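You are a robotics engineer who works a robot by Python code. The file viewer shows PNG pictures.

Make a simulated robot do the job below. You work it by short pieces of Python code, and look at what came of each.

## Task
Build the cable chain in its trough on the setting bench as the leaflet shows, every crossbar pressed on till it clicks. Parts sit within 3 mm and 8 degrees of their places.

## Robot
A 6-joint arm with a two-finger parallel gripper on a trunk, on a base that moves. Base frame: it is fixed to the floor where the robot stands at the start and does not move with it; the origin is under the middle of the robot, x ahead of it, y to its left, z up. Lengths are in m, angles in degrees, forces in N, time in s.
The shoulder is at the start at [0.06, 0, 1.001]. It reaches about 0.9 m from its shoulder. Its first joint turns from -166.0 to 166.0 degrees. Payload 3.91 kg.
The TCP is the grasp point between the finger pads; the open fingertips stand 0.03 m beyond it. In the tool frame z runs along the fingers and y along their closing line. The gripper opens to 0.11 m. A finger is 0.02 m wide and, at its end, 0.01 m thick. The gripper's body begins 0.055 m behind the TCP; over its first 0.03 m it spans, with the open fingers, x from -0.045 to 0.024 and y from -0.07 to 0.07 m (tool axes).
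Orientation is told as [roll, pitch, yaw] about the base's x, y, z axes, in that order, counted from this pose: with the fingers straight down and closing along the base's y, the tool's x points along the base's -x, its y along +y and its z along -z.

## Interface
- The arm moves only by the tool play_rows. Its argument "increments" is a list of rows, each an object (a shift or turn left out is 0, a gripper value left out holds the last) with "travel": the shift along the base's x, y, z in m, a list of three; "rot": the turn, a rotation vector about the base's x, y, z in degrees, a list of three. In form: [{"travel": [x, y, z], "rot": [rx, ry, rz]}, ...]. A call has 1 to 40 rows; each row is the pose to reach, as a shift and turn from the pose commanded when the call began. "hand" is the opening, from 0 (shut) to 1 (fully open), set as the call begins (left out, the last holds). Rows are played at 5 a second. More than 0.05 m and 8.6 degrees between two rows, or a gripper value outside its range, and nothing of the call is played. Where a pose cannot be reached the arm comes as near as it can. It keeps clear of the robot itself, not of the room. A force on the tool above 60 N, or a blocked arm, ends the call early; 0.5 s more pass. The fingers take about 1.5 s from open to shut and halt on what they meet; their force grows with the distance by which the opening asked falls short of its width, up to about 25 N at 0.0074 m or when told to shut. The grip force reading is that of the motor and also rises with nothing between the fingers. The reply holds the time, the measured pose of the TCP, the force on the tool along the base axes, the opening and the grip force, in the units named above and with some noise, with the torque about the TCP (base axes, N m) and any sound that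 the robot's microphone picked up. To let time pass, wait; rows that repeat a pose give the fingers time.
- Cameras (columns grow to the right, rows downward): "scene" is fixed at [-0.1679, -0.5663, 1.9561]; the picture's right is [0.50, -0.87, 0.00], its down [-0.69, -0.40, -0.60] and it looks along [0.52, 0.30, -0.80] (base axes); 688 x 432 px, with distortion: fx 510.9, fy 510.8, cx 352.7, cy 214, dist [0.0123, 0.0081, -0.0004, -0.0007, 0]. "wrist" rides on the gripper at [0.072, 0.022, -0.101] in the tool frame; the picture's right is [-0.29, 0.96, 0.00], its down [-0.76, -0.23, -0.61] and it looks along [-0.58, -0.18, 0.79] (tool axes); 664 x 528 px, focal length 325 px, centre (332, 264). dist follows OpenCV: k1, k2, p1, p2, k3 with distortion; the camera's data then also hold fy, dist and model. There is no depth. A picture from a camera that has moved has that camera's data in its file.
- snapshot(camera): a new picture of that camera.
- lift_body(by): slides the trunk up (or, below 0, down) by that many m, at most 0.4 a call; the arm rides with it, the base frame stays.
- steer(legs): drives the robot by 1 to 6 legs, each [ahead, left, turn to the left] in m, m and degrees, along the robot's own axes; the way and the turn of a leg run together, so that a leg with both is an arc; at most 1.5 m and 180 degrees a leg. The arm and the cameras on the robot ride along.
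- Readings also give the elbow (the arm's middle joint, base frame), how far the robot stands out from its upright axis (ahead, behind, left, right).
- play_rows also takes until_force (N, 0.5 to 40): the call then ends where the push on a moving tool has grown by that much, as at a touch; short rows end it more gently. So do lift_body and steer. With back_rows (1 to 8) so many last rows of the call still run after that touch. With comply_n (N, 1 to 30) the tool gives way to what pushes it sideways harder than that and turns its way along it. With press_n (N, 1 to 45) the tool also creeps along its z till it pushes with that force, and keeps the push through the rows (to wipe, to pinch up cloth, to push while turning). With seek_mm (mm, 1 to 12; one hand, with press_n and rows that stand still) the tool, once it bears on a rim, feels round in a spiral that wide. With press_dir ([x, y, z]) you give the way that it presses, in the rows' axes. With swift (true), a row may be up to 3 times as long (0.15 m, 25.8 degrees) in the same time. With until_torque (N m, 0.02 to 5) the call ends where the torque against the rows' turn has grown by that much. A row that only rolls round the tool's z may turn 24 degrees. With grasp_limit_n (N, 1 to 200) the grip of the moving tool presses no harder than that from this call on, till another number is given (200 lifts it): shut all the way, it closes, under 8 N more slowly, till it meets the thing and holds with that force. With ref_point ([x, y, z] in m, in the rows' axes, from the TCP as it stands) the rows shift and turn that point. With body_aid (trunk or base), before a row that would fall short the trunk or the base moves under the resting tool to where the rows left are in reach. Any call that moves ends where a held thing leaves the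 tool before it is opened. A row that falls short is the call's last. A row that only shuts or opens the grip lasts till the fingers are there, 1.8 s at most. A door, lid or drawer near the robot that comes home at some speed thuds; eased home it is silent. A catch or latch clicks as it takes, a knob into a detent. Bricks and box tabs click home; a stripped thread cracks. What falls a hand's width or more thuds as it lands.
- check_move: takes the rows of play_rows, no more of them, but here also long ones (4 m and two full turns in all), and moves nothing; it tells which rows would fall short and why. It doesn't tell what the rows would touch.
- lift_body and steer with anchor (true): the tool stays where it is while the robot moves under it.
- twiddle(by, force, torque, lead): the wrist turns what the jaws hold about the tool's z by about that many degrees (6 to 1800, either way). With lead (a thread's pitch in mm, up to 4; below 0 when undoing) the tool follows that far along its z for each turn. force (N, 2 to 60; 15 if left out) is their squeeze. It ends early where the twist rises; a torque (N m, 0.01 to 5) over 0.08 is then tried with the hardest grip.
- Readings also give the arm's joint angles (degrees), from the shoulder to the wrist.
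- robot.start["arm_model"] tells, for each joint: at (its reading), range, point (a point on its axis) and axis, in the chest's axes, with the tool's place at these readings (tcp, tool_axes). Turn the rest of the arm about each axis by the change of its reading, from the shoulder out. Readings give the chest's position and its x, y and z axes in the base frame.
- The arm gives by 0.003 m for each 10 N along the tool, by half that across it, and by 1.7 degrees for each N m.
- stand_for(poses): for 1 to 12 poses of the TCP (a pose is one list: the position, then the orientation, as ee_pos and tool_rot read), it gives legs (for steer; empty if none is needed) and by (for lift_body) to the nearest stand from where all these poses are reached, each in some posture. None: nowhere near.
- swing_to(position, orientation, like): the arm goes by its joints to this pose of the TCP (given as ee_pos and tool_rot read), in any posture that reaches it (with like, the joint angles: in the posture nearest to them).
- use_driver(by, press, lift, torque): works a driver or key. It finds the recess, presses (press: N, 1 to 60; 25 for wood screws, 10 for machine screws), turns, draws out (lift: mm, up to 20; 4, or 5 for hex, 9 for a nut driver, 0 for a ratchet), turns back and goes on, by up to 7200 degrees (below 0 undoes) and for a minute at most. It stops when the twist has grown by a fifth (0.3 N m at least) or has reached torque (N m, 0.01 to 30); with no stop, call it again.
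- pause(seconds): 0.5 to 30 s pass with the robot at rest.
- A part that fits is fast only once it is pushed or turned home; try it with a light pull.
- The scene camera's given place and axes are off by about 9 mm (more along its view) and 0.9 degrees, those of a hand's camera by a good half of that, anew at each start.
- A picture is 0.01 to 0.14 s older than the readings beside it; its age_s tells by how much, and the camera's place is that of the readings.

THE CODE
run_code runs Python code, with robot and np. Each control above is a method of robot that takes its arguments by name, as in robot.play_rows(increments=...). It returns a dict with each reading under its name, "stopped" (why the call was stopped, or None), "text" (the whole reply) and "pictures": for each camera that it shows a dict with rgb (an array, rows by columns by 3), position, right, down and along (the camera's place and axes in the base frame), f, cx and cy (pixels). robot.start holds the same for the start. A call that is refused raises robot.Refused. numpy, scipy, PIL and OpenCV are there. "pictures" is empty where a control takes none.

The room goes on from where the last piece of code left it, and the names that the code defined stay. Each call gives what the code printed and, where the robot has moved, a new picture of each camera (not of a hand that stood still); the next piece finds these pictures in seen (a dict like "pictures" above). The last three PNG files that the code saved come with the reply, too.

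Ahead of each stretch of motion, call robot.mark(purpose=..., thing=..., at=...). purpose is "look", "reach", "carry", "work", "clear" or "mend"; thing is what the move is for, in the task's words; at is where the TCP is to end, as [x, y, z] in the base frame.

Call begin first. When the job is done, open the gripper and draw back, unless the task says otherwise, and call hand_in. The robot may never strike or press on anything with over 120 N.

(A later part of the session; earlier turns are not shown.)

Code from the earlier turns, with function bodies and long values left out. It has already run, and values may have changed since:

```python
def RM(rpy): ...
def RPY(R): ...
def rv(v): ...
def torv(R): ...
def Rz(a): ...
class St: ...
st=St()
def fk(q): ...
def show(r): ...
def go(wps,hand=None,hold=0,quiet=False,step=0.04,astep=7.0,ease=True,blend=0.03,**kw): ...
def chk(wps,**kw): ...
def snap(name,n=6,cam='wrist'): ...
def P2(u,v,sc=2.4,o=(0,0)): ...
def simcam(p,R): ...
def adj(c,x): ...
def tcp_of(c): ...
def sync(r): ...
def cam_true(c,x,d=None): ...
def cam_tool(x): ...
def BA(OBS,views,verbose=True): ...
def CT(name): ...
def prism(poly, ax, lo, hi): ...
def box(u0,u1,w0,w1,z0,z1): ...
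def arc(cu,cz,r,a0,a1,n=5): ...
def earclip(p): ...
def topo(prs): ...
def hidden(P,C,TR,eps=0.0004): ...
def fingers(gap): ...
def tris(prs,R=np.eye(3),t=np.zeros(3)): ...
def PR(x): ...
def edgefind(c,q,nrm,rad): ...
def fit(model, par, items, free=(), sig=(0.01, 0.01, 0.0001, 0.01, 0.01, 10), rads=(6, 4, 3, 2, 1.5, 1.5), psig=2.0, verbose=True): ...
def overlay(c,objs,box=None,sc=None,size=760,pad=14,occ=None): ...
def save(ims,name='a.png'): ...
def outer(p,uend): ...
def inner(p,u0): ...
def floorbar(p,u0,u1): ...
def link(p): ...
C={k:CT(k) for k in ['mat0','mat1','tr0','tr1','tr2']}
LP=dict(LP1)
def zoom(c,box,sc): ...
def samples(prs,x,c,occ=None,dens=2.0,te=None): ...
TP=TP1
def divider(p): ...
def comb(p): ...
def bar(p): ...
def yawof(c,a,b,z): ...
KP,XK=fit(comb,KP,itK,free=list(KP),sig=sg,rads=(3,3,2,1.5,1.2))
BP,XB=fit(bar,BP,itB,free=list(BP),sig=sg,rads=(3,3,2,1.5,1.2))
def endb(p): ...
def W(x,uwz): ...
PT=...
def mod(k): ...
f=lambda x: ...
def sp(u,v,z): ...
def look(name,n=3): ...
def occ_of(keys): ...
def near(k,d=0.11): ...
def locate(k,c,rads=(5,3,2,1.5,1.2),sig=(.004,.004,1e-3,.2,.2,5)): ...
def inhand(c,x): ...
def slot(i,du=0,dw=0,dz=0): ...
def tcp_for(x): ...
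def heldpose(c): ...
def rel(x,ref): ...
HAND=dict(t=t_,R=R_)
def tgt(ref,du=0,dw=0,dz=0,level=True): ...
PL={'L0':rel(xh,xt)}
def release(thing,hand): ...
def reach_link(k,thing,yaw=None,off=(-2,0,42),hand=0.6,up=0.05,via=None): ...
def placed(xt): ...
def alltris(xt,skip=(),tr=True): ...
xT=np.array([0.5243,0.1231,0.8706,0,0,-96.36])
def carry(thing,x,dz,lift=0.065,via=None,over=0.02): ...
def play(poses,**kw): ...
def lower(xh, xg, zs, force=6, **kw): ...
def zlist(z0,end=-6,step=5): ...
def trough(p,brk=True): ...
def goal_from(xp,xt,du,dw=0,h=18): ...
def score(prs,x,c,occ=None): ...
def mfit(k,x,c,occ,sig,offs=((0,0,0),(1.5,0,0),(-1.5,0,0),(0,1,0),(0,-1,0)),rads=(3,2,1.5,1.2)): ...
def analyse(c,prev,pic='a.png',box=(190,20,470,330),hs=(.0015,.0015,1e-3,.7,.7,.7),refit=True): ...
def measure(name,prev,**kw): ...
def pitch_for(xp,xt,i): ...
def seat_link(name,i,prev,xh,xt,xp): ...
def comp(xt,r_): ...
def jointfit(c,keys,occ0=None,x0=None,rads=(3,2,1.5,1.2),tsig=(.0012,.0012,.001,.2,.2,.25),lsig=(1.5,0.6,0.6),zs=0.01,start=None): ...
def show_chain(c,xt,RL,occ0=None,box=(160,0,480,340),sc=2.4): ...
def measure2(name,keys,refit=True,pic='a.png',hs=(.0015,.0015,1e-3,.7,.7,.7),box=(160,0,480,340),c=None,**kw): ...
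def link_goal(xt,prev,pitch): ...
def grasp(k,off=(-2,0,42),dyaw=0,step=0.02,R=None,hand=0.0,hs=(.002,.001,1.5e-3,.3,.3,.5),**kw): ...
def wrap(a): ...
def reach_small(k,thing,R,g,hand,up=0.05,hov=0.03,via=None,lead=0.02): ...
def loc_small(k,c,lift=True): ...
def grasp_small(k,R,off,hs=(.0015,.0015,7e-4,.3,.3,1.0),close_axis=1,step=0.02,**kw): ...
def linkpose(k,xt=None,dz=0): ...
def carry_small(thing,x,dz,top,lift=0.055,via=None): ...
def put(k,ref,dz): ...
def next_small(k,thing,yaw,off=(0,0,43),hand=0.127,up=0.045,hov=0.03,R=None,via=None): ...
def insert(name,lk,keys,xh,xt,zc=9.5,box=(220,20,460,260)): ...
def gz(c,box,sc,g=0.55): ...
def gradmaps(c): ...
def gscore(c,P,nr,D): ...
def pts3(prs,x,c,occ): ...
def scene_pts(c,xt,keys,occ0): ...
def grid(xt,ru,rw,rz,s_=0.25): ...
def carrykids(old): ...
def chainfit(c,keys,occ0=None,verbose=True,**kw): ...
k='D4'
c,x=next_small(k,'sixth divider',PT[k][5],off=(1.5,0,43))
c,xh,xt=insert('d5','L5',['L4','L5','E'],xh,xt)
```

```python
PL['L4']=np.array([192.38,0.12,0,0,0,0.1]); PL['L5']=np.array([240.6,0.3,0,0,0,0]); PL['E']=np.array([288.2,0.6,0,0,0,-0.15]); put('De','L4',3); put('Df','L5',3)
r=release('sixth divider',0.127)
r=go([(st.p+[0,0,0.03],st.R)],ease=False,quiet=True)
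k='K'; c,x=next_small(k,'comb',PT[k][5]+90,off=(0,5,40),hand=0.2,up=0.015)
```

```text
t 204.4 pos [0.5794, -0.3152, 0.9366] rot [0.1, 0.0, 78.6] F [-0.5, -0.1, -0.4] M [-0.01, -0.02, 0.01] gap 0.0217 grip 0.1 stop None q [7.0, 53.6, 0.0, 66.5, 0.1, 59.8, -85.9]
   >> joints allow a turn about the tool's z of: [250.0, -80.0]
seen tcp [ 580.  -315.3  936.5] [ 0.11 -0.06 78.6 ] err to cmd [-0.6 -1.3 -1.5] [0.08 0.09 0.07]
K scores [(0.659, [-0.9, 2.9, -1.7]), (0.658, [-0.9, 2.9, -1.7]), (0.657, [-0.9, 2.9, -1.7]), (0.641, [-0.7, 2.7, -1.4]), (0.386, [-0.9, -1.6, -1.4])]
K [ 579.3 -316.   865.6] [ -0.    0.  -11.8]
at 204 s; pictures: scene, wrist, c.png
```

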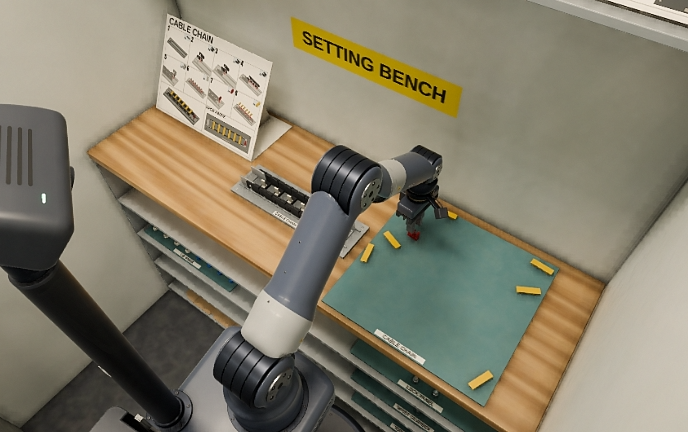

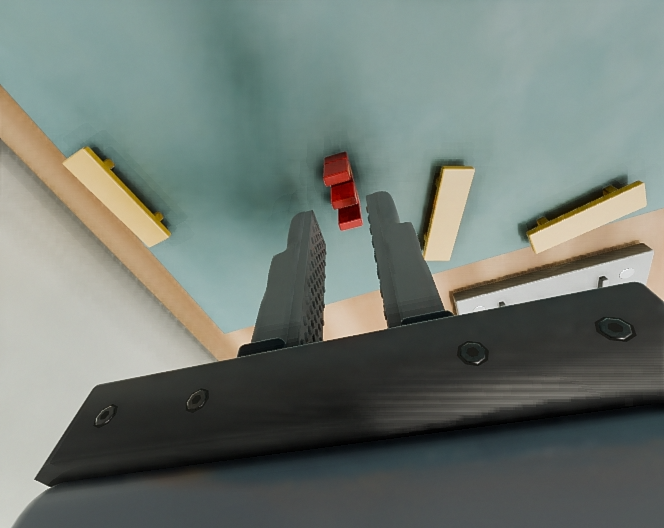

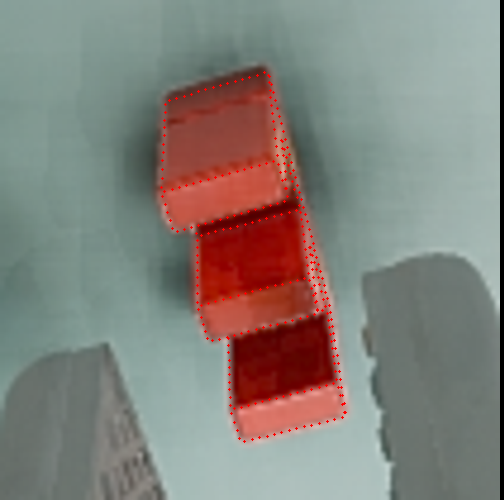

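```python
items=[]
for nm in ['mat1','hLe','hD1','hK']:
    x0=np.array([0.5793,-0.318,0.867,0,0,-11.5]); x0=mfit('K',x0,C[nm],None,(.003,.003,1e-3,.05,.05,2),offs=((0,0,0),(1.5,0,0),(-1.5,0,0),(0,1.5,0),(0,-1.5,0))); items.append(dict(x=x0,cams=[C[nm]]))
KP1,X=fit(comb,KP,items,free=list(KP),sig=(.003,.003,7e-4,.05,.05,2),rads=(2,1.5,1.2,1.2),psig=1); KP.update(KP1)
x=loc_small(k,c)
c,xh=grasp_small(k,RM((0,0,x[5]+90)),(0,4,40.5)); HAND['t']=HAND['t1']*[1,0,1]
r=carry_small('comb',linkpose('E',dz=3),9.5,46)
c,xh,xt=measure2('k0',['L5','E'],refit=False,box=(190,60,490,330))
print('held in link',rel(xh,linkpose('E',xt)).round(2))
```

```text
K scores [(0.719, [0.1, -0.8, 0.7]), (0.719, [0.2, -0.8, 0.7]), (0.719, [0.2, -0.8, 0.7]), (0.719, [0.2, -0.8, 0.7]), (0.719, [0.2, -0.8, 0.6])]
K scores [(0.626, [-0.5, -0.2, 0.5]), (0.626, [-0.5, -0.2, 0.5]), (0.626, [-0.5, -0.2, 0.5]), (0.626, [-0.6, -0.2, 0.4]), (0.171, [-0.2, 1.9, 0.7])]
K scores [(0.585, [0.6, -0.8, -0.2]), (0.577, [0.7, -0.9, -0.3]), (0.575, [0.4, -1.0, -0.6]), (0.573, [0.6, -0.8, -0.1]), (0.311, [0.5, 0.6, -1.2])]
K scores [(0.66, [-0.4, 2.0, -1.4]), (0.658, [-0.3, 2.0, -1.4]), (0.657, [-0.3, 2.0, -1.4]), (0.601, [0.0, 1.8, -1.1]), (0.389, [-0.5, -2.3, -1.3])]
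{'u': 5.54, 'w': 14.58, 'h': 9.42, 'H': 26.09, 't0': 2.09, 't1': 10.33}
pose [ 578.9 -318.6  867.5] [  0.   -0.  -11.1] n 786 cost 0.53
pose [ 579.3 -318.4  867.2] [ -0.   -0.  -11.3] n 786 cost 0.53
pose [ 579.5 -318.3  867. ] [  0.    0.  -10.9] n 786 cost 0.53
pose [ 579.  -316.7  866. ] [ -0.   -0.  -11.9] n 786 cost 0.53
K scores [(0.71, [-0.2, -1.1, -0.9]), (0.71, [-0.2, -1.1, -0.9]), (0.71, [-0.2, -1.1, -0.9]), (0.71, [-0.2, -1.0, -0.9]), (0.362, [0.4, 3.2, -0.7])]
K [ 578.9 -317.   866.4] [ -0.2  -0.1 -11.9]
seen tcp [ 580.8 -312.6  908.5] [ 0.06  0.02 78.27] err to cmd [1.  0.5 1.5] [-0.01  0.06  0.22]
K scores [(0.68, [0.2, -1.2, 2.4]), (0.68, [0.2, -1.2, 2.4]), (0.643, [0.8, -0.8, 1.7]), (0.526, [-0.0, -0.6, 1.4]), (0.42, [-0.5, -0.7, 1.6])]
before [ 5.86  0.69 39.63] force [0.5, -0.4, -0.4]
t 205.7 pos [0.5786, -0.3136, 0.9079] rot [-0.2, -0.2, 77.9] F [-0.6, -0.1, 0.6] M [-0.02, -0.01, 0.04] gap 0.0114 grip 24.8 stop None q [6.8, 56.5, 0.0, 67.1, 0.2, 56.2, -85.0]
   >> mean force: [-0.08, 0.19, -0.14]
   >> joints allow a turn about the tool's z of: [250.0, -80.0]
seen tcp [ 580.2 -313.   907.6] [ 0.08 -0.16 77.84] err to cmd [-0.6 -0.3 -0.9] [ 0.18 -0.02 -0.43]
K scores [(0.668, [-0.4, -0.3, 0.5]), (0.66, [-0.4, -0.4, 0.6]), (0.556, [0.3, -0.2, 0.2])]
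in hand [ 6.2   0.37 39.09] [-0.5   0.49  0.16]
t 209.8 pos [0.4986, -0.1627, 0.9226] rot [-0.5, -0.1, -6.3] F [-0.9, -0.4, -0.9] M [-0.03, 0.01, 0.0] gap 0.0113 grip 25.0 stop None q [-10.5, 46.0, 0.0, 85.3, -0.6, 48.8, 17.0]
   >> joints allow a turn about the tool's z of: [150.0, -190.0]
seen tcp [ 499.2 -162.   922.9] [-0.42  0.02 -6.29] err to cmd [ 0.1  2.1 -0.1] [-0.41  0.07  0.22]
score 0.518 trough [-2.11  2.21 -0.32  0.05 -0.08 -0.37] {'L5': [241.2, 0.66, 0.38], 'E': [289.02, 0.61, 0.39]}
held in trough [288.54   0.13  12.25  -0.06  -0.33   0.44]
held in link [-0.5  -0.49 12.25 -0.02 -0.42  0.05]
at 210 s; pictures: scene, wrist, b.png, a.png
```

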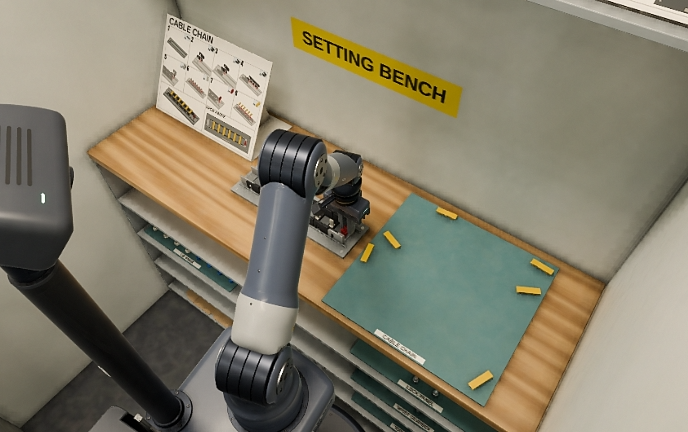

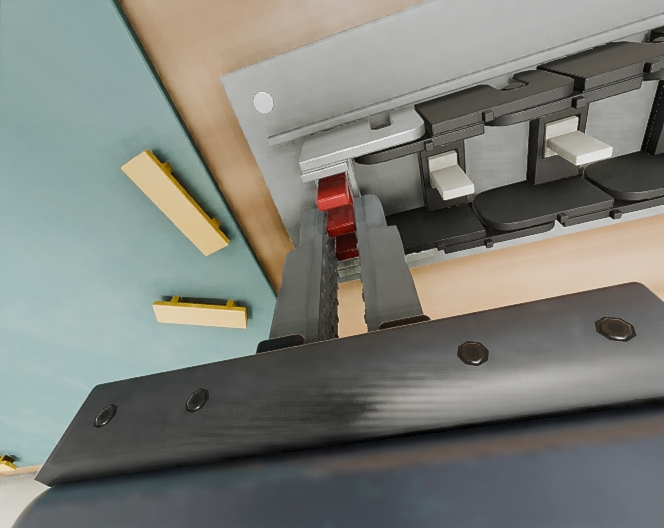

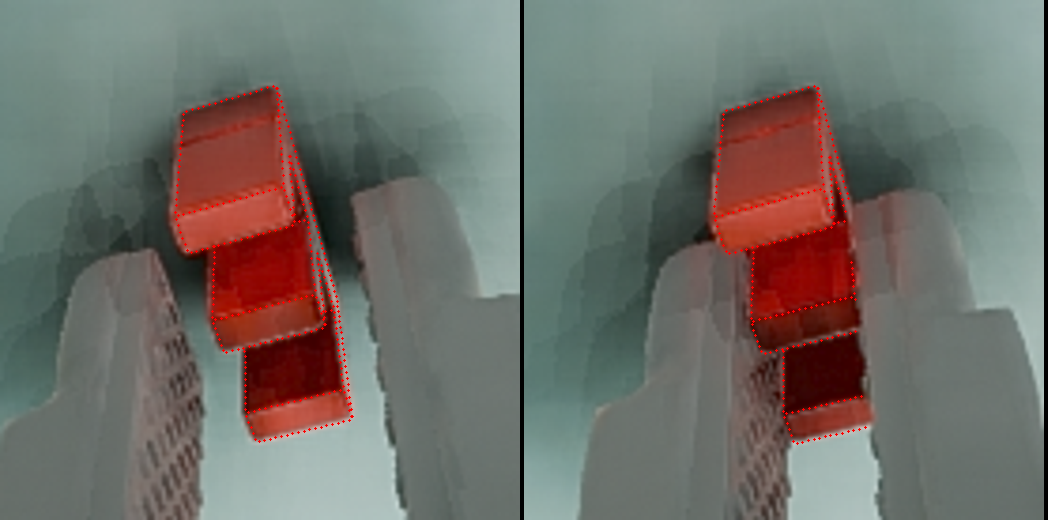

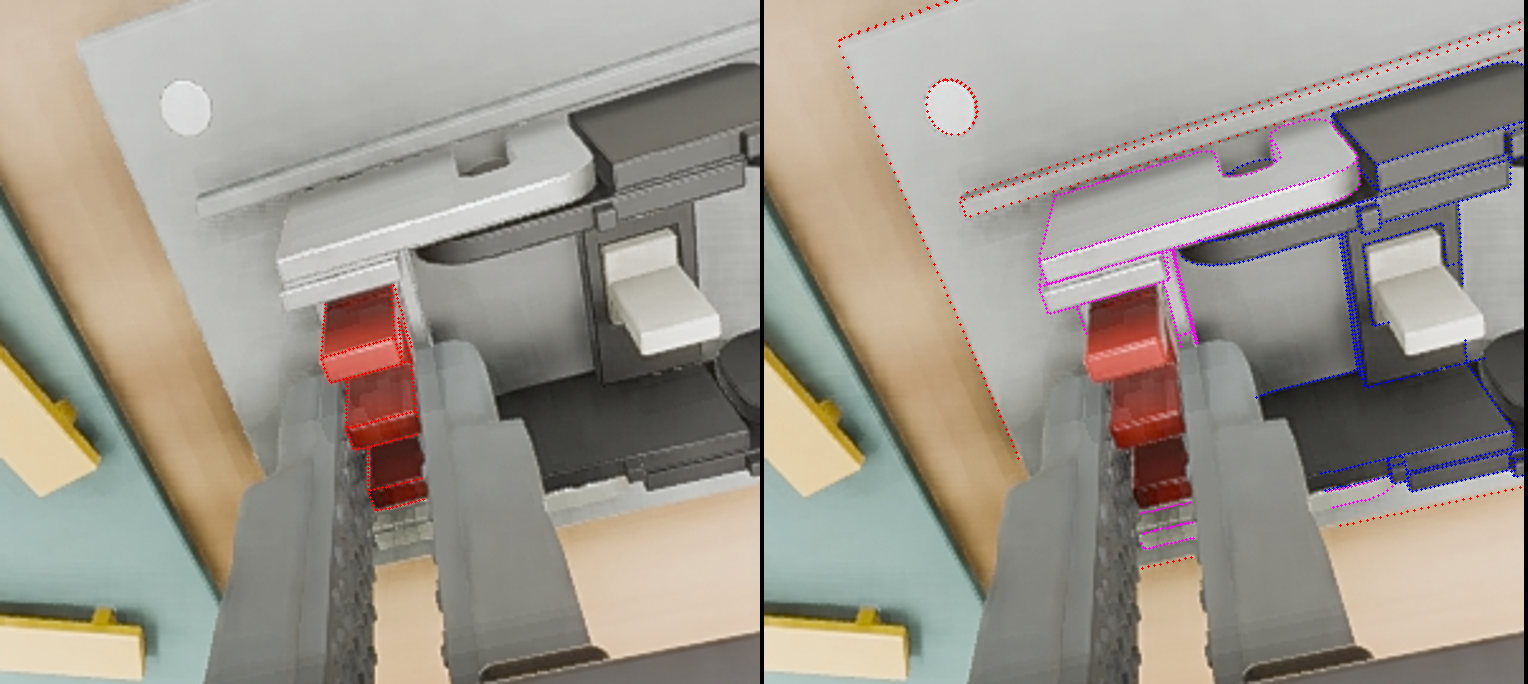

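```python
c,xh,xt=insert('k0','E',['L5','E'],xh,xt,box=(240,100,460,300))
```

```text
t 211.2 pos [0.5005, -0.1639, 0.9191] rot [-0.2, 0.3, -6.3] F [-0.4, 0.4, -0.6] M [0.02, 0.02, 0.01] gap 0.0113 grip 24.8 stop stopped in row 5: the force on the tool changed by as much as was asked; the commanded pose now lies on the row's line, as far along as the tool got q [-10.3, 46.7, 0.0, 84.8, 0.0, 48.7, 16.3]
   >> joints allow a turn about the tool's z of: [150.0, -190.0]
   >> stopped in row 5: the force on the tool changed by as much as was asked; the commanded pose now lies on the row's line, as far along as the tool got
seen tcp [ 500.7 -163.3  918.1] [-0.06  0.32 -6.33] err to cmd [ 0.2  0.6 -1. ] [ 0.15  0.   -0.03]
score 0.565 trough [-1.54  0.35 -0.52  0.03 -0.08 -0.03] {'L5': [241.37, 1.07, 0.03], 'E': [289.1, 1.08, 0.16]}
held in trough [288.89   1.61   7.69  -0.35   0.03   0.06]
held in link [-0.22  0.52  7.69 -0.32 -0.05 -0.1 ]
at 211 s; pictures: scene, wrist, a.png
```

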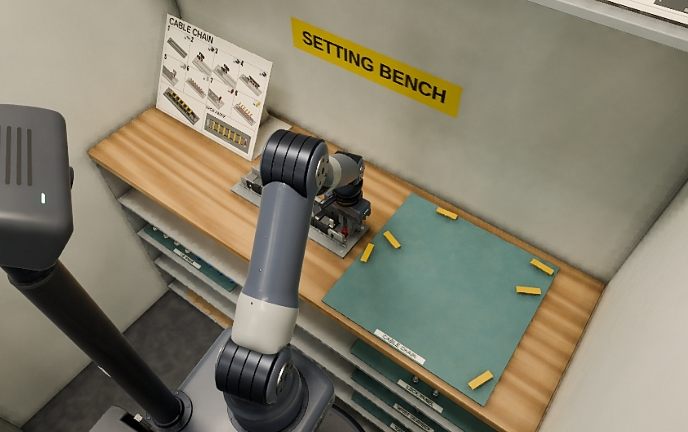

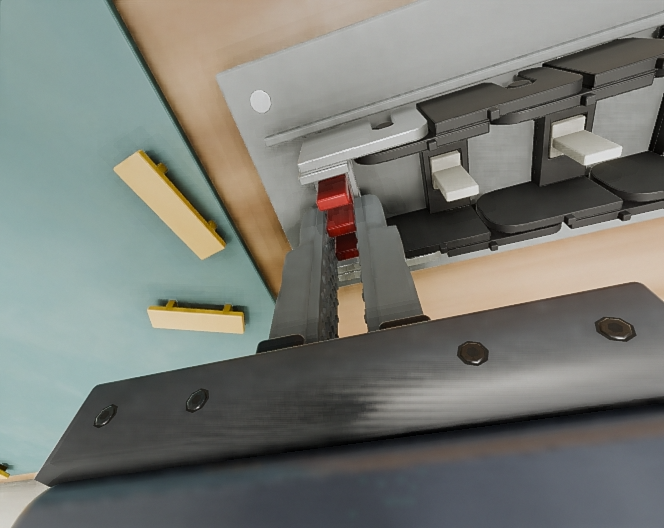

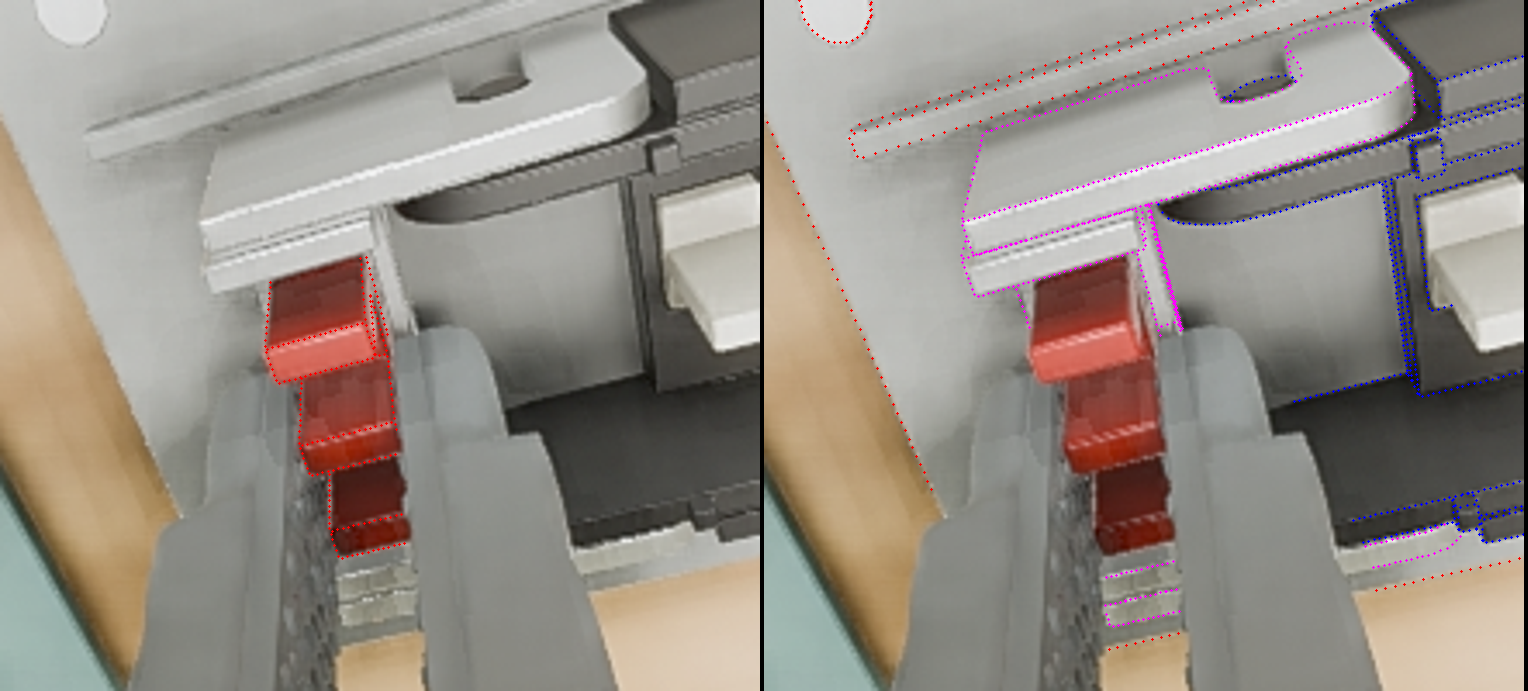

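```python
robot.mark(purpose='mend',thing='comb',at=tcp_for(linkpose('E',xt,dz=3))[0].round(3).tolist())
HAND['t']=HAND['t']+np.array([-0.00027,0,0.00055])
xg=linkpose('E',xt)
r=play([tcp_for(tgt(xg,0,0.2,8.6)),tcp_for(tgt(xg,0,-0.2,8.6))])
c,xh,xt=measure2('k0c',['L5','E'],refit=False,pic=None); e=rel(xh,linkpose('E',xt)); print(e.round(2))
xg=linkpose('E',xt)
r=lower(xh,tgt(xg,0,-0.15,0),[e[2]-0.3,e[2]-1.5,4,1,-2,-4],force=5)
c,xh,xt=measure2('k0d',['L5','E'],refit=False,box=(240,100,460,300)); e=rel(xh,linkpose('E',xt)); print(e.round(2))
```

```text
t 211.8 pos [0.499, -0.1642, 0.9205] rot [0.2, -0.1, -6.4] F [-0.5, -0.3, 1.0] M [0.0, 0.03, 0.0] gap 0.0113 grip 25.4 stop None q [-10.2, 46.3, 0.0, 85.4, 0.2, 48.1, 16.1]
   >> joints allow a turn about the tool's z of: [150.0, -190.0]
seen tcp [ 498.7 -164.3  918.4] [ 0.23  0.09 -6.29] err to cmd [-0.7 -0.9 -1.2] [ 0.24  0.06 -0.06]
score 0.568 trough [-0.75 -0.71 -0.6  -0.09 -0.07  0.01] {'L5': [241.37, 1.08, 0.05], 'E': [289.11, 1.07, 0.12]}
held in trough [289.11   1.09   7.51   0.01   0.3    0.06]
[-0.01  0.04  7.51 -0.09  0.23 -0.06]
t 213.4 pos [0.4984, -0.1641, 0.916] rot [-0.3, -0.2, -6.4] F [0.5, 0.0, 0.1] M [0.03, 0.02, 0.02] gap 0.0113 grip 25.0 stop stopped in row 6: the force on the tool changed by as much as was asked; the commanded pose now lies on the row's line, as far along as the tool got q [-10.3, 46.7, 0.0, 85.8, -0.5, 47.2, 16.7]
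   >> joints allow a turn about the tool's z of: [150.0, -190.0]
   >> stopped in row 6: the force on the tool changed by as much as was asked; the commanded pose now lies on the row's line, as far along as the tool got
seen tcp [ 498.1 -165.4  914.4] [-0.26 -0.21 -6.43] err to cmd [-0.3 -1.3 -1.6] [ 0.04 -0.02 -0.03]
score 0.565 trough [-0.44  0.2   0.2   0.   -0.04 -0.1 ] {'L5': [241.83, 1.03, 0.1], 'E': [289.74, 0.81, 0.07]}
held in trough [290.28   0.44   2.84   0.21  -0.23   0.03]
[ 0.54 -0.37  2.84  0.21 -0.26 -0.04]
at 213 s; pictures: scene, wrist, a.png
```

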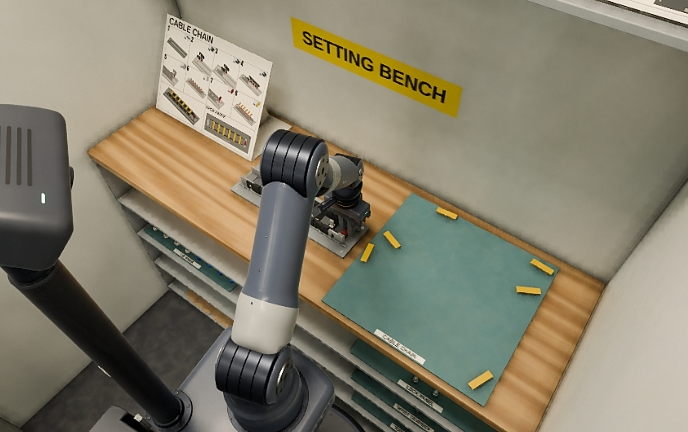

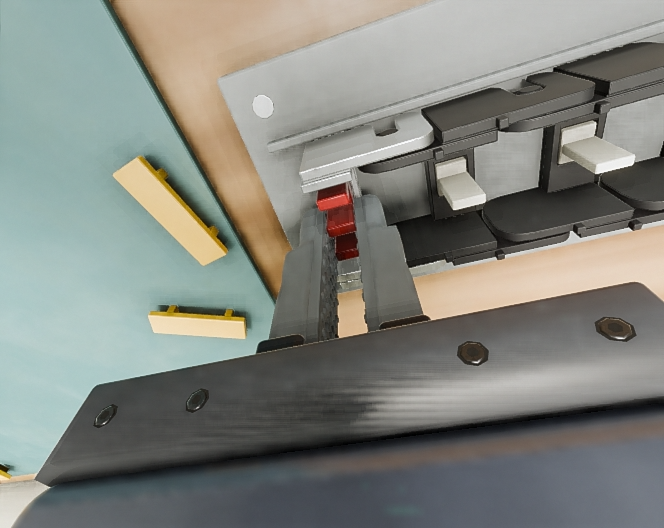

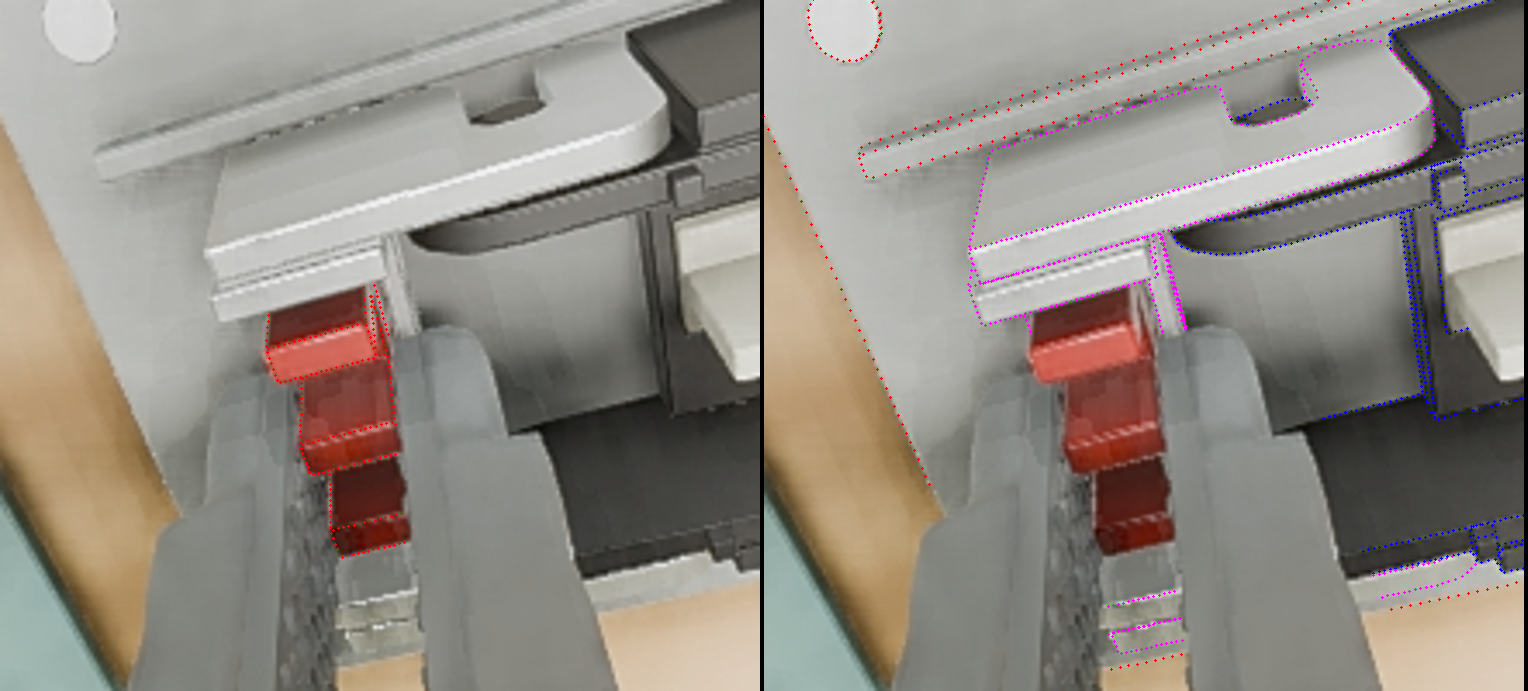

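```python
ud=PR(xT)[:,0]
robot.mark(purpose='carry',thing='comb',at=(st.p-ud*0.0026).round(3).tolist())
r=play([(st.p-ud*0.0013+[0,0,0.0003],st.R),(st.p-ud*0.0026+[0,0,0.0003],st.R)],until_force=6)
c,xh,xt=measure2('k0e',['L4','L5','E'],refit=False,box=(200,20,664,300)); e=rel(xh,linkpose('E',xt)); print(e.round(2))
```

```text
t 214.2 pos [0.4998, -0.1623, 0.9151] rot [-0.5, -0.2, -6.3] F [0.1, -0.2, -0.8] M [-0.02, 0.04, -0.02] gap 0.0113 grip 24.8 stop None q [-10.7, 46.8, 0.0, 85.6, -0.5, 47.4, 17.1]
   >> joints allow a turn about the tool's z of: [150.0, -190.0]
seen tcp [ 498.8 -160.2  914.7] [-0.31 -0.16 -6.34] err to cmd [0.5 2.7 0. ] [-0.04  0.06  0.09]
  shift L5 [-2.  0.  0.] 1.24
  shift E [-2.5  -0.25  0.  ] 1.22
score 0.575 trough [-2.77 -0.01  0.53 -0.2   0.08  0.  ] {'L4': [193.13, 0.58, 0.15], 'L5': [240.47, 0.62, 0.03], 'E': [287.54, 0.37, 0.08]}
held in trough [287.34   0.23   3.45   0.35  -0.39   0.02]
[-0.19 -0.12  3.45  0.16 -0.31 -0.07]
at 214 s; pictures: scene, wrist, a.png
```

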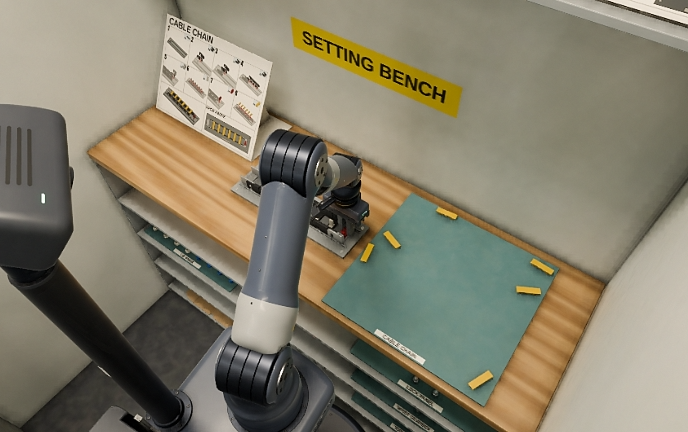

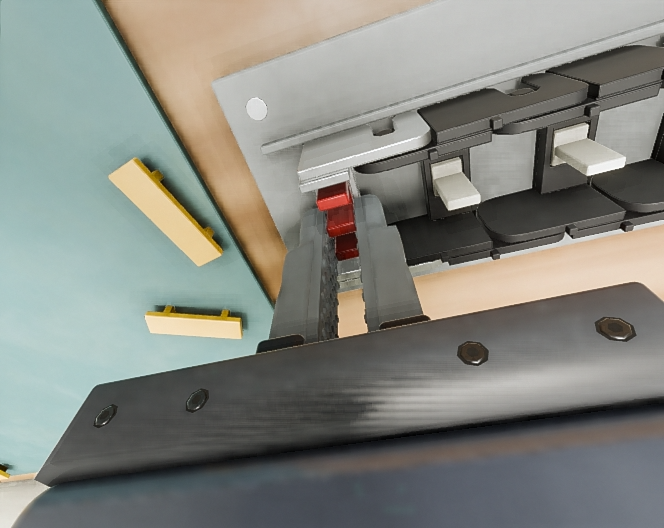

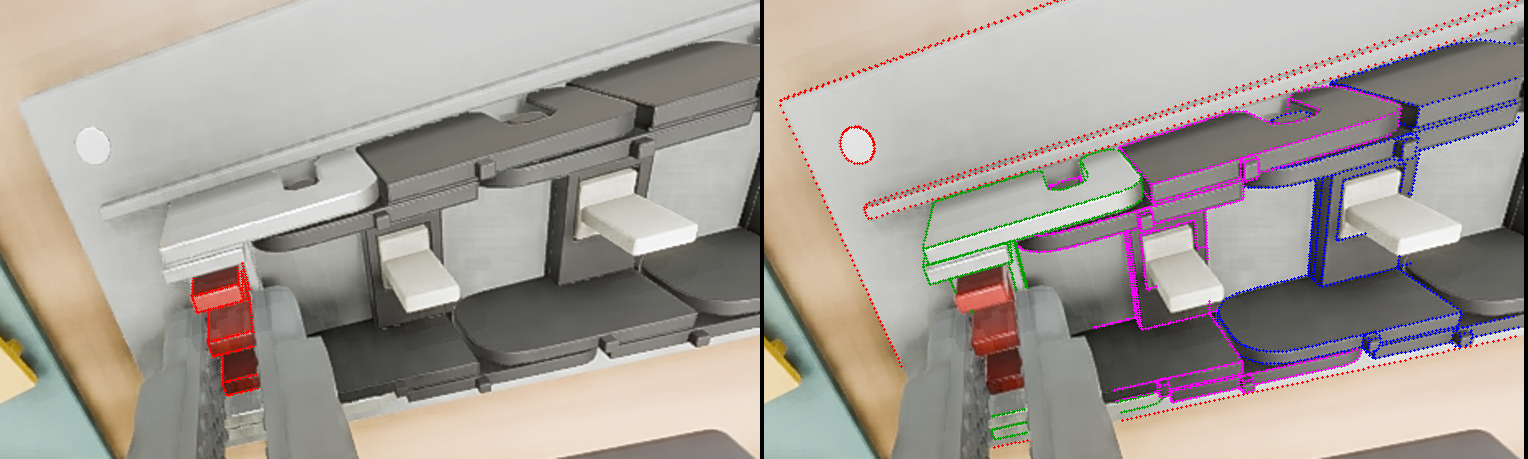

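```python
put('Ka','E',3)
r=release('comb',0.24)
k='B1'; c,x=next_small(k,'first crossbar',PT[k][5]-90,off=(0,0,33),hand=0.24,up=0.04,hov=0.025)
```

```text
t 216.8 pos [0.4707, -0.241, 0.9264] rot [0.1, -0.1, 6.3] F [0.0, 0.9, -0.1] M [0.0, -0.03, 0.01] gap 0.0266 grip 0.0 stop None q [-0.9, 41.8, 0.0, 93.0, 0.2, 45.2, -5.8]
   >> joints allow a turn about the tool's z of: [170.0, -160.0]
seen tcp [ 470.4 -240.5  926.1] [0.23 0.04 6.18] err to cmd [ 0.7 -0.6  0.1] [0.22 0.07 0.08]
B1 scores [(0.804, [1.5, -0.2, 1.6]), (0.804, [1.5, -0.2, 1.6]), (0.804, [1.5, -0.2, 1.6]), (0.761, [1.6, 1.2, 3.3]), (0.191, [-1.4, -0.4, 1.1])]
B1 [ 469.7 -238.4  868.9] [ 0.1  0.  96.3]
at 217 s; pictures: scene, wrist, c.png
```

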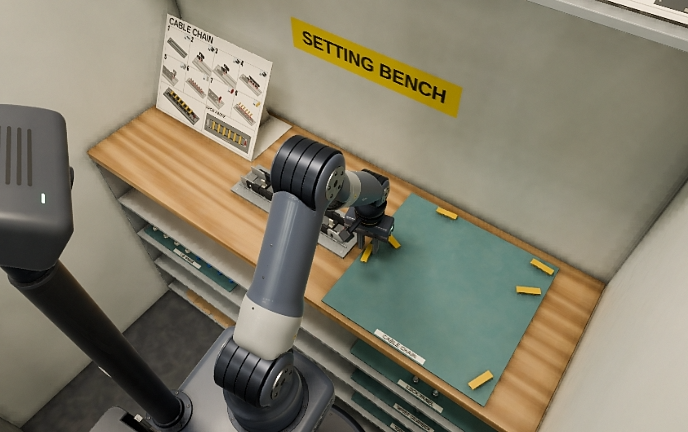

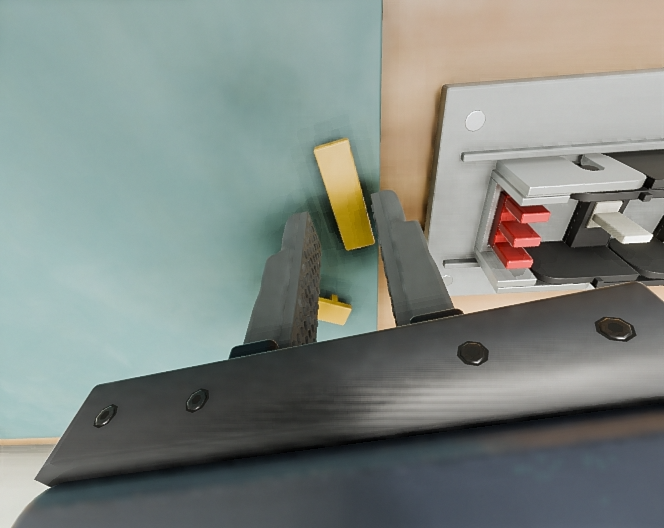

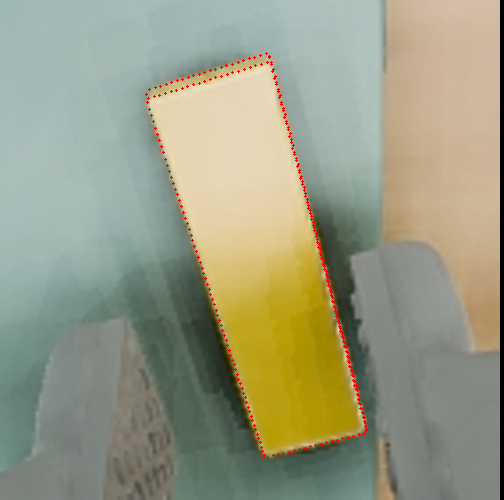

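```python
items=[]
for nm,kk in [('hB1','B1'),('hK','B1'),('hK','B2'),('hLd','B1'),('hLd','B2'),('k0','B1'),('k0e','B2'),('hD4','B3'),('hE','B6'),('mat1','B1'),('mat1','B2'),('p7','B1')]:
    x0=np.array(PT[kk],float); x0[2]=0.8675; x0[3:5]=0
    _,X=fit(bar,BP,[dict(x=x0,cams=[C[nm]])],rads=(6,4,3,2,1.5,1.2),sig=(.003,.003,1e-3,.05,.05,2),verbose=False); x0=X[0]; print(nm,kk,(x0[:3]*1000).round(1),round(score(bar(BP),x0,C[nm]),2)); items.append(dict(x=x0,cams=[C[nm]]))
for it in items:
    c_=it['cams'][0]; d=it['x'][:3]-c_['position']; it['x'][:3]=c_['position']+d*(0.8676-c_['position'][2])/d[2]
BP1,X=fit(bar,BP,items,free=list(BP),sig=(.003,.003,7e-4,.05,.05,2),rads=(2,1.5,1.2,1.2),psig=1)
save([gz(C['k0e'],(100,150,230,275),6,0.9),gz(C['hK'],(520,170,655,265),6,0.9)],'a.png')
```

```text
hB1 B1 [ 469.8 -238.4  868.9] 0.8
hK B1 [ 469.9 -237.9  867.6] 0.74
hK B2 [ 536.8 -274.4  866.9] 0.83
hLd B1 [ 467.9 -239.3  866.5] 0.76
hLd B2 [ 534.9 -275.9  865.9] 0.82
k0 B1 [ 470.3 -238.2  867.2] 0.85
k0e B2 [ 537.4 -274.8  867.2] 0.74
hD4 B3 [ 688.8 -366.6  867.8] 0.84
hE B6 [ 300.3 -610.2  866.5] 0.84
mat1 B1 [ 469.9 -239.9  867.8] 0.87
mat1 B2 [ 536.7 -276.6  868.7] 0.84
p7 B1 [ 468.3 -240.1  868.8] 0.83
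{'u': 7.94, 'w': 28.2, 'z0': 6.69, 'H': 10.14, 'lu': 6.79, 'l0': 15.01, 'l1': 19.43}
pose [ 469.5 -238.4  868.9] [ 0.   0.  96.3] n 2013 cost 0.28
pose [ 470.2 -238.5  867.6] [-0. -0. 96.] n 2013 cost 0.28
pose [ 536.8 -274.8  866.8] [ -0.    0.  151.7] n 2013 cost 0.28
pose [ 468.4 -239.7  866.8] [ 0.   0.  96.1] n 2013 cost 0.28
pose [ 535.1 -276.2  866.1] [ -0.    0.  151.6] n 2013 cost 0.28
pose [ 470.2 -237.7  867.3] [ 0.  0. 96.] n 2013 cost 0.28
pose [ 536.7 -274.1  867.3] [ -0.    0.  151.5] n 2013 cost 0.28
pose [ 688.4 -366.2  867.9] [-0.   0.  -0.6] n 2013 cost 0.28
pose [ 300.6 -609.7  866.7] [-0.   0.1 59.7] n 2013 cost 0.28
pose [ 469.7 -239.9  868. ] [-0.   0.  96.2] n 2013 cost 0.28
pose [ 536.4 -276.4  868.7] [ -0.    0.  151.7] n 2013 cost 0.28
pose [ 468.4 -239.8  868.6] [-0.   0.  96.1] n 2013 cost 0.28
at 217 s; pictures: a.png
```

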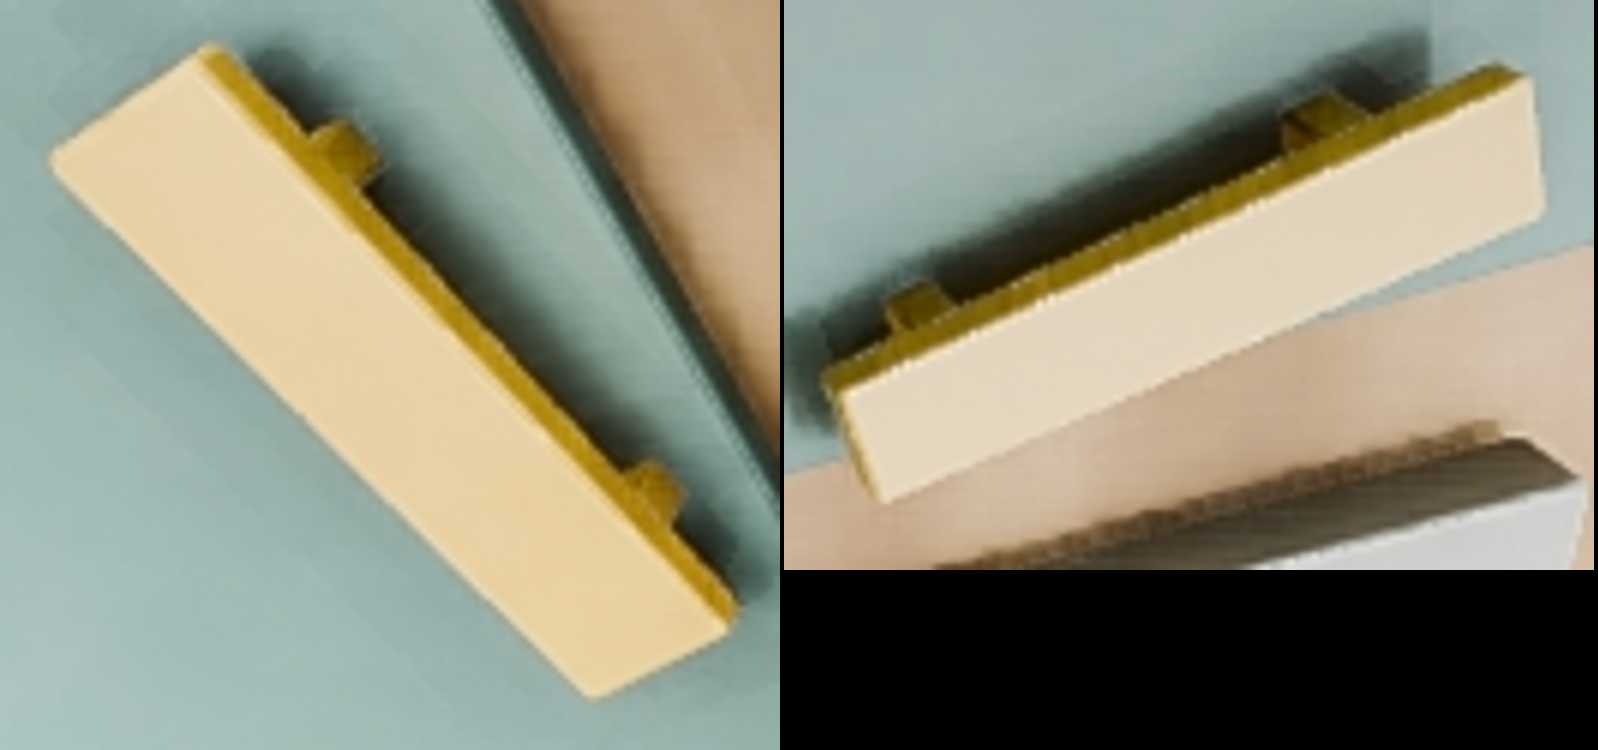

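```python
BP.update(BP1)
def grasp_bar(k,R,off,zr=(29.5,34.8),long=False):
    x=np.array(PT[k],float); x[3:5]=0; g=W(x,off); oc=occ_of(near(k))
    r=go([(g,R)],step=0.015,quiet=True)
    for it in range(2):
        c=look('o'+k)
        x=mfit(k,x,c,oc,(.002,.002,1e-3,.15,.15,1.5),offs=((0,0,0),(1.5,0,0),(-1.5,0,0),(0,1.5,0),(0,-1.5,0),(0,0,2),(0,0,-2)))
        e=PR(x).T@(c['tp']-x[:3])*1000-np.array(off); print('grasp error',e.round(2),'force',r['force'])
        if -2.8<e[2]<2.0: break
        r=go([(st.p-[0,0,e[2]/1000],st.R)],quiet=True)
    t_,R_=inhand(c,x); im0=overlay(c,[(mod(k),x)],size=600,pad=22)
    r=go([(st.p,st.R)],hand=0.0)
    c=look('g'+k); Rn=R.T@PR(np.r_[0,0,0,0,0,PT[k][5]])
    t_=t_.copy(); t_[1]=0; HAND.update(t=t_,R=Rn,k=k); del PT[k]
    xh=mfit(k,heldpose(c),c,oc,(.0015,.0015,1e-3,.4,.4,.7),offs=((0,0,0),(0.8,0,0),(-0.8,0,0),(0,1,0),(0,-1,0)),rads=(3,2,1.5,1.2))
    t1,R1=inhand(c,xh); print('in hand',(t1*1000).round(2),torv(R1@Rn.T).round(2)); HAND.update(t=t1,R=R1,Rn=Rn)
    save([im0,overlay(c,[(mod(k),xh)],size=600,pad=22)],'b.png'); return c,xh
x=loc_small(k,c)
c,xh=grasp_bar(k,RM((0,0,x[5]-90)),(0,0,32.5))
```

```text
B1 scores [(0.815, [0.0, 0.3, 1.7]), (0.815, [0.0, 0.3, 1.7]), (0.815, [0.0, 0.3, 1.7]), (0.815, [0.0, 0.3, 1.7]), (0.815, [0.0, 0.3, 1.7])]
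B1 [ 469.4 -238.4  869. ] [ 0.1  0.1 96.3]
seen tcp [ 468.6 -238.6  901.1] [ 0.2  -0.01  6.22] err to cmd [-0.8 -0.2 -0.3] [ 0.2   0.01 -0.05]
B1 scores [(0.789, [-0.7, 0.4, 0.0]), (0.788, [-0.7, 0.4, -0.0]), (0.753, [-0.8, 0.3, -0.3]), (0.745, [-0.5, 2.0, 1.6]), (0.667, [-0.6, -0.6, 0.8]), (0.666, [-0.6, -0.5, 1.0]), (0.281, [1.9, 0.2, -0.4])]
grasp error [ 0.52  0.4  -0.39] force [0.7, -0.2, -0.1]
t 218.7 pos [0.4685, -0.2383, 0.9026] rot [-0.5, -0.2, 6.2] F [-0.5, -0.2, 0.0] M [0.0, 0.01, 0.0] gap 0.0152 grip 24.5 stop None q [-1.5, 44.6, 0.0, 93.8, -0.5, 41.3, -4.5]
   >> mean force: [-0.24, -0.04, 0.07]
   >> joints allow a turn about the tool's z of: [170.0, -160.0]
seen tcp [ 468.8 -236.8  902. ] [-0.2  -0.17  6.04] err to cmd [0.2 1.8 0.9] [-0.39 -0.2  -0.18]
B1 scores [(0.792, [-0.1, -0.6, -1.4]), (0.792, [-0.1, -0.6, -1.3]), (0.792, [-0.1, -0.6, -1.3]), (0.792, [-0.1, -0.5, -1.3]), (0.664, [0.1, 0.8, -0.2])]
in hand [-0.89 -0.06 33.46] [ 0.21 -0.19  0.07]
at 219 s; pictures: scene, wrist, b.png
```

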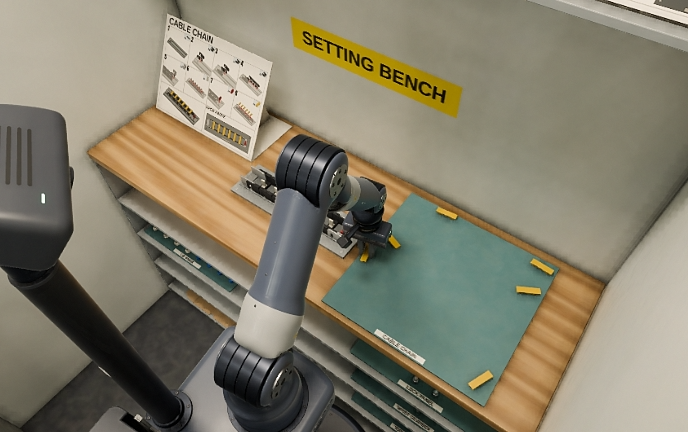

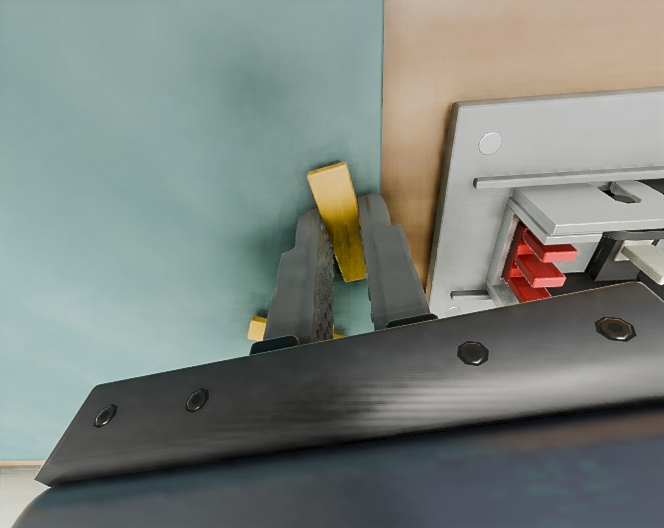

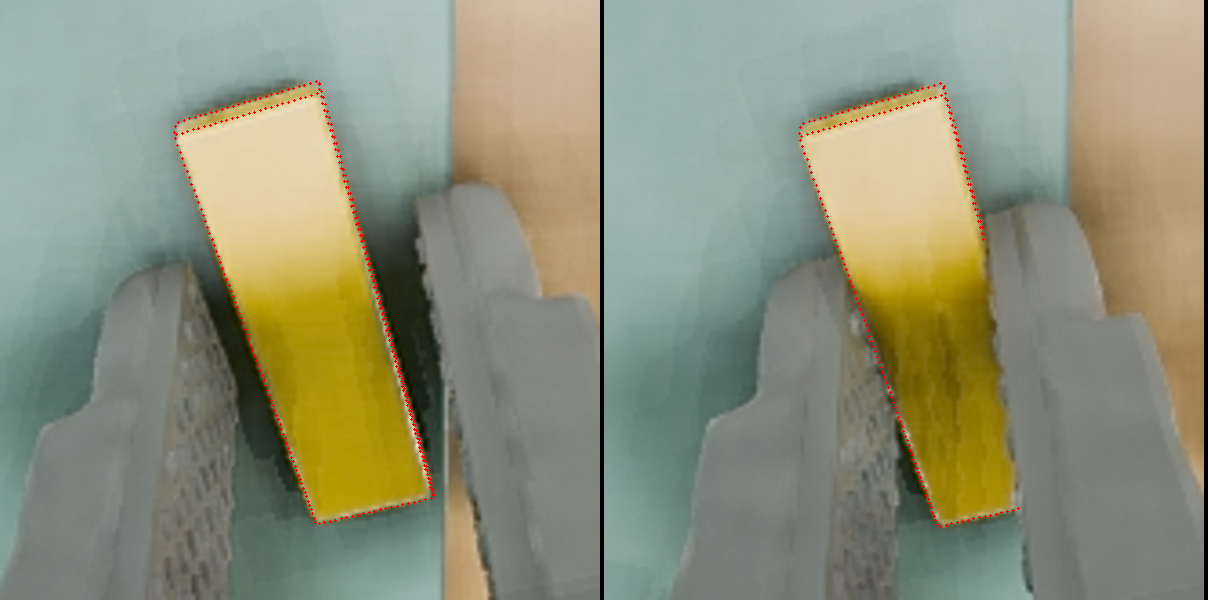

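```python
HAND['R']=HAND['Rn']@Rz(180)
ZB=LP['H']-BP['z0']; print(ZB)
r=carry_small('first crossbar',linkpose('L0',dz=ZB),12.5,30,lift=0.06)
c,xh,xt=measure2('b0',['L0','L1'],refit=True,box=(170,40,520,340),hs=(.001,.001,7e-4,.4,.4,.5))
print('held in link',rel(xh,linkpose('L0',xt)).round(2))
```

```text
24.39564409425603
t 222.1 pos [0.5241, 0.1223, 0.941] rot [0.1, 0.1, -5.8] F [-0.4, -0.6, -0.8] M [-0.01, -0.01, -0.01] gap 0.0152 grip 24.4 stop None q [-36.9, 62.5, 0.0, 47.9, 0.2, 69.5, 42.3]
   >> joints allow a turn about the tool's z of: [130.0, -210.0]
seen tcp [524.7 121.8 941.3] [ 0.19  0.11 -5.64] err to cmd [ 0.9 -1.6 -0.5] [0.2  0.09 0.42]
B1 scores [(0.68, [-0.2, -0.2, -0.2]), (0.675, [-0.2, -0.2, -0.3]), (0.667, [-0.4, -1.4, 0.9]), (0.565, [0.3, 0.4, -1.1]), (0.442, [-1.4, -0.2, 0.0])]
in hand [-0.7   0.17 33.67] [ 0.4   0.39 89.6 ]
score 0.491 trough [-0.91  0.4   0.71 -0.01  0.26  0.07] {'L0': [0.1, 0.62, -0.1], 'L1': [48.03, 0.68, -0.0]}
held in trough [ 1.73  0.8  35.43 -0.6  -0.08  1.05]
held in link [ 1.79  0.19 35.42 -0.61  0.18  1.14]
at 222 s; pictures: scene, wrist, a.png
```

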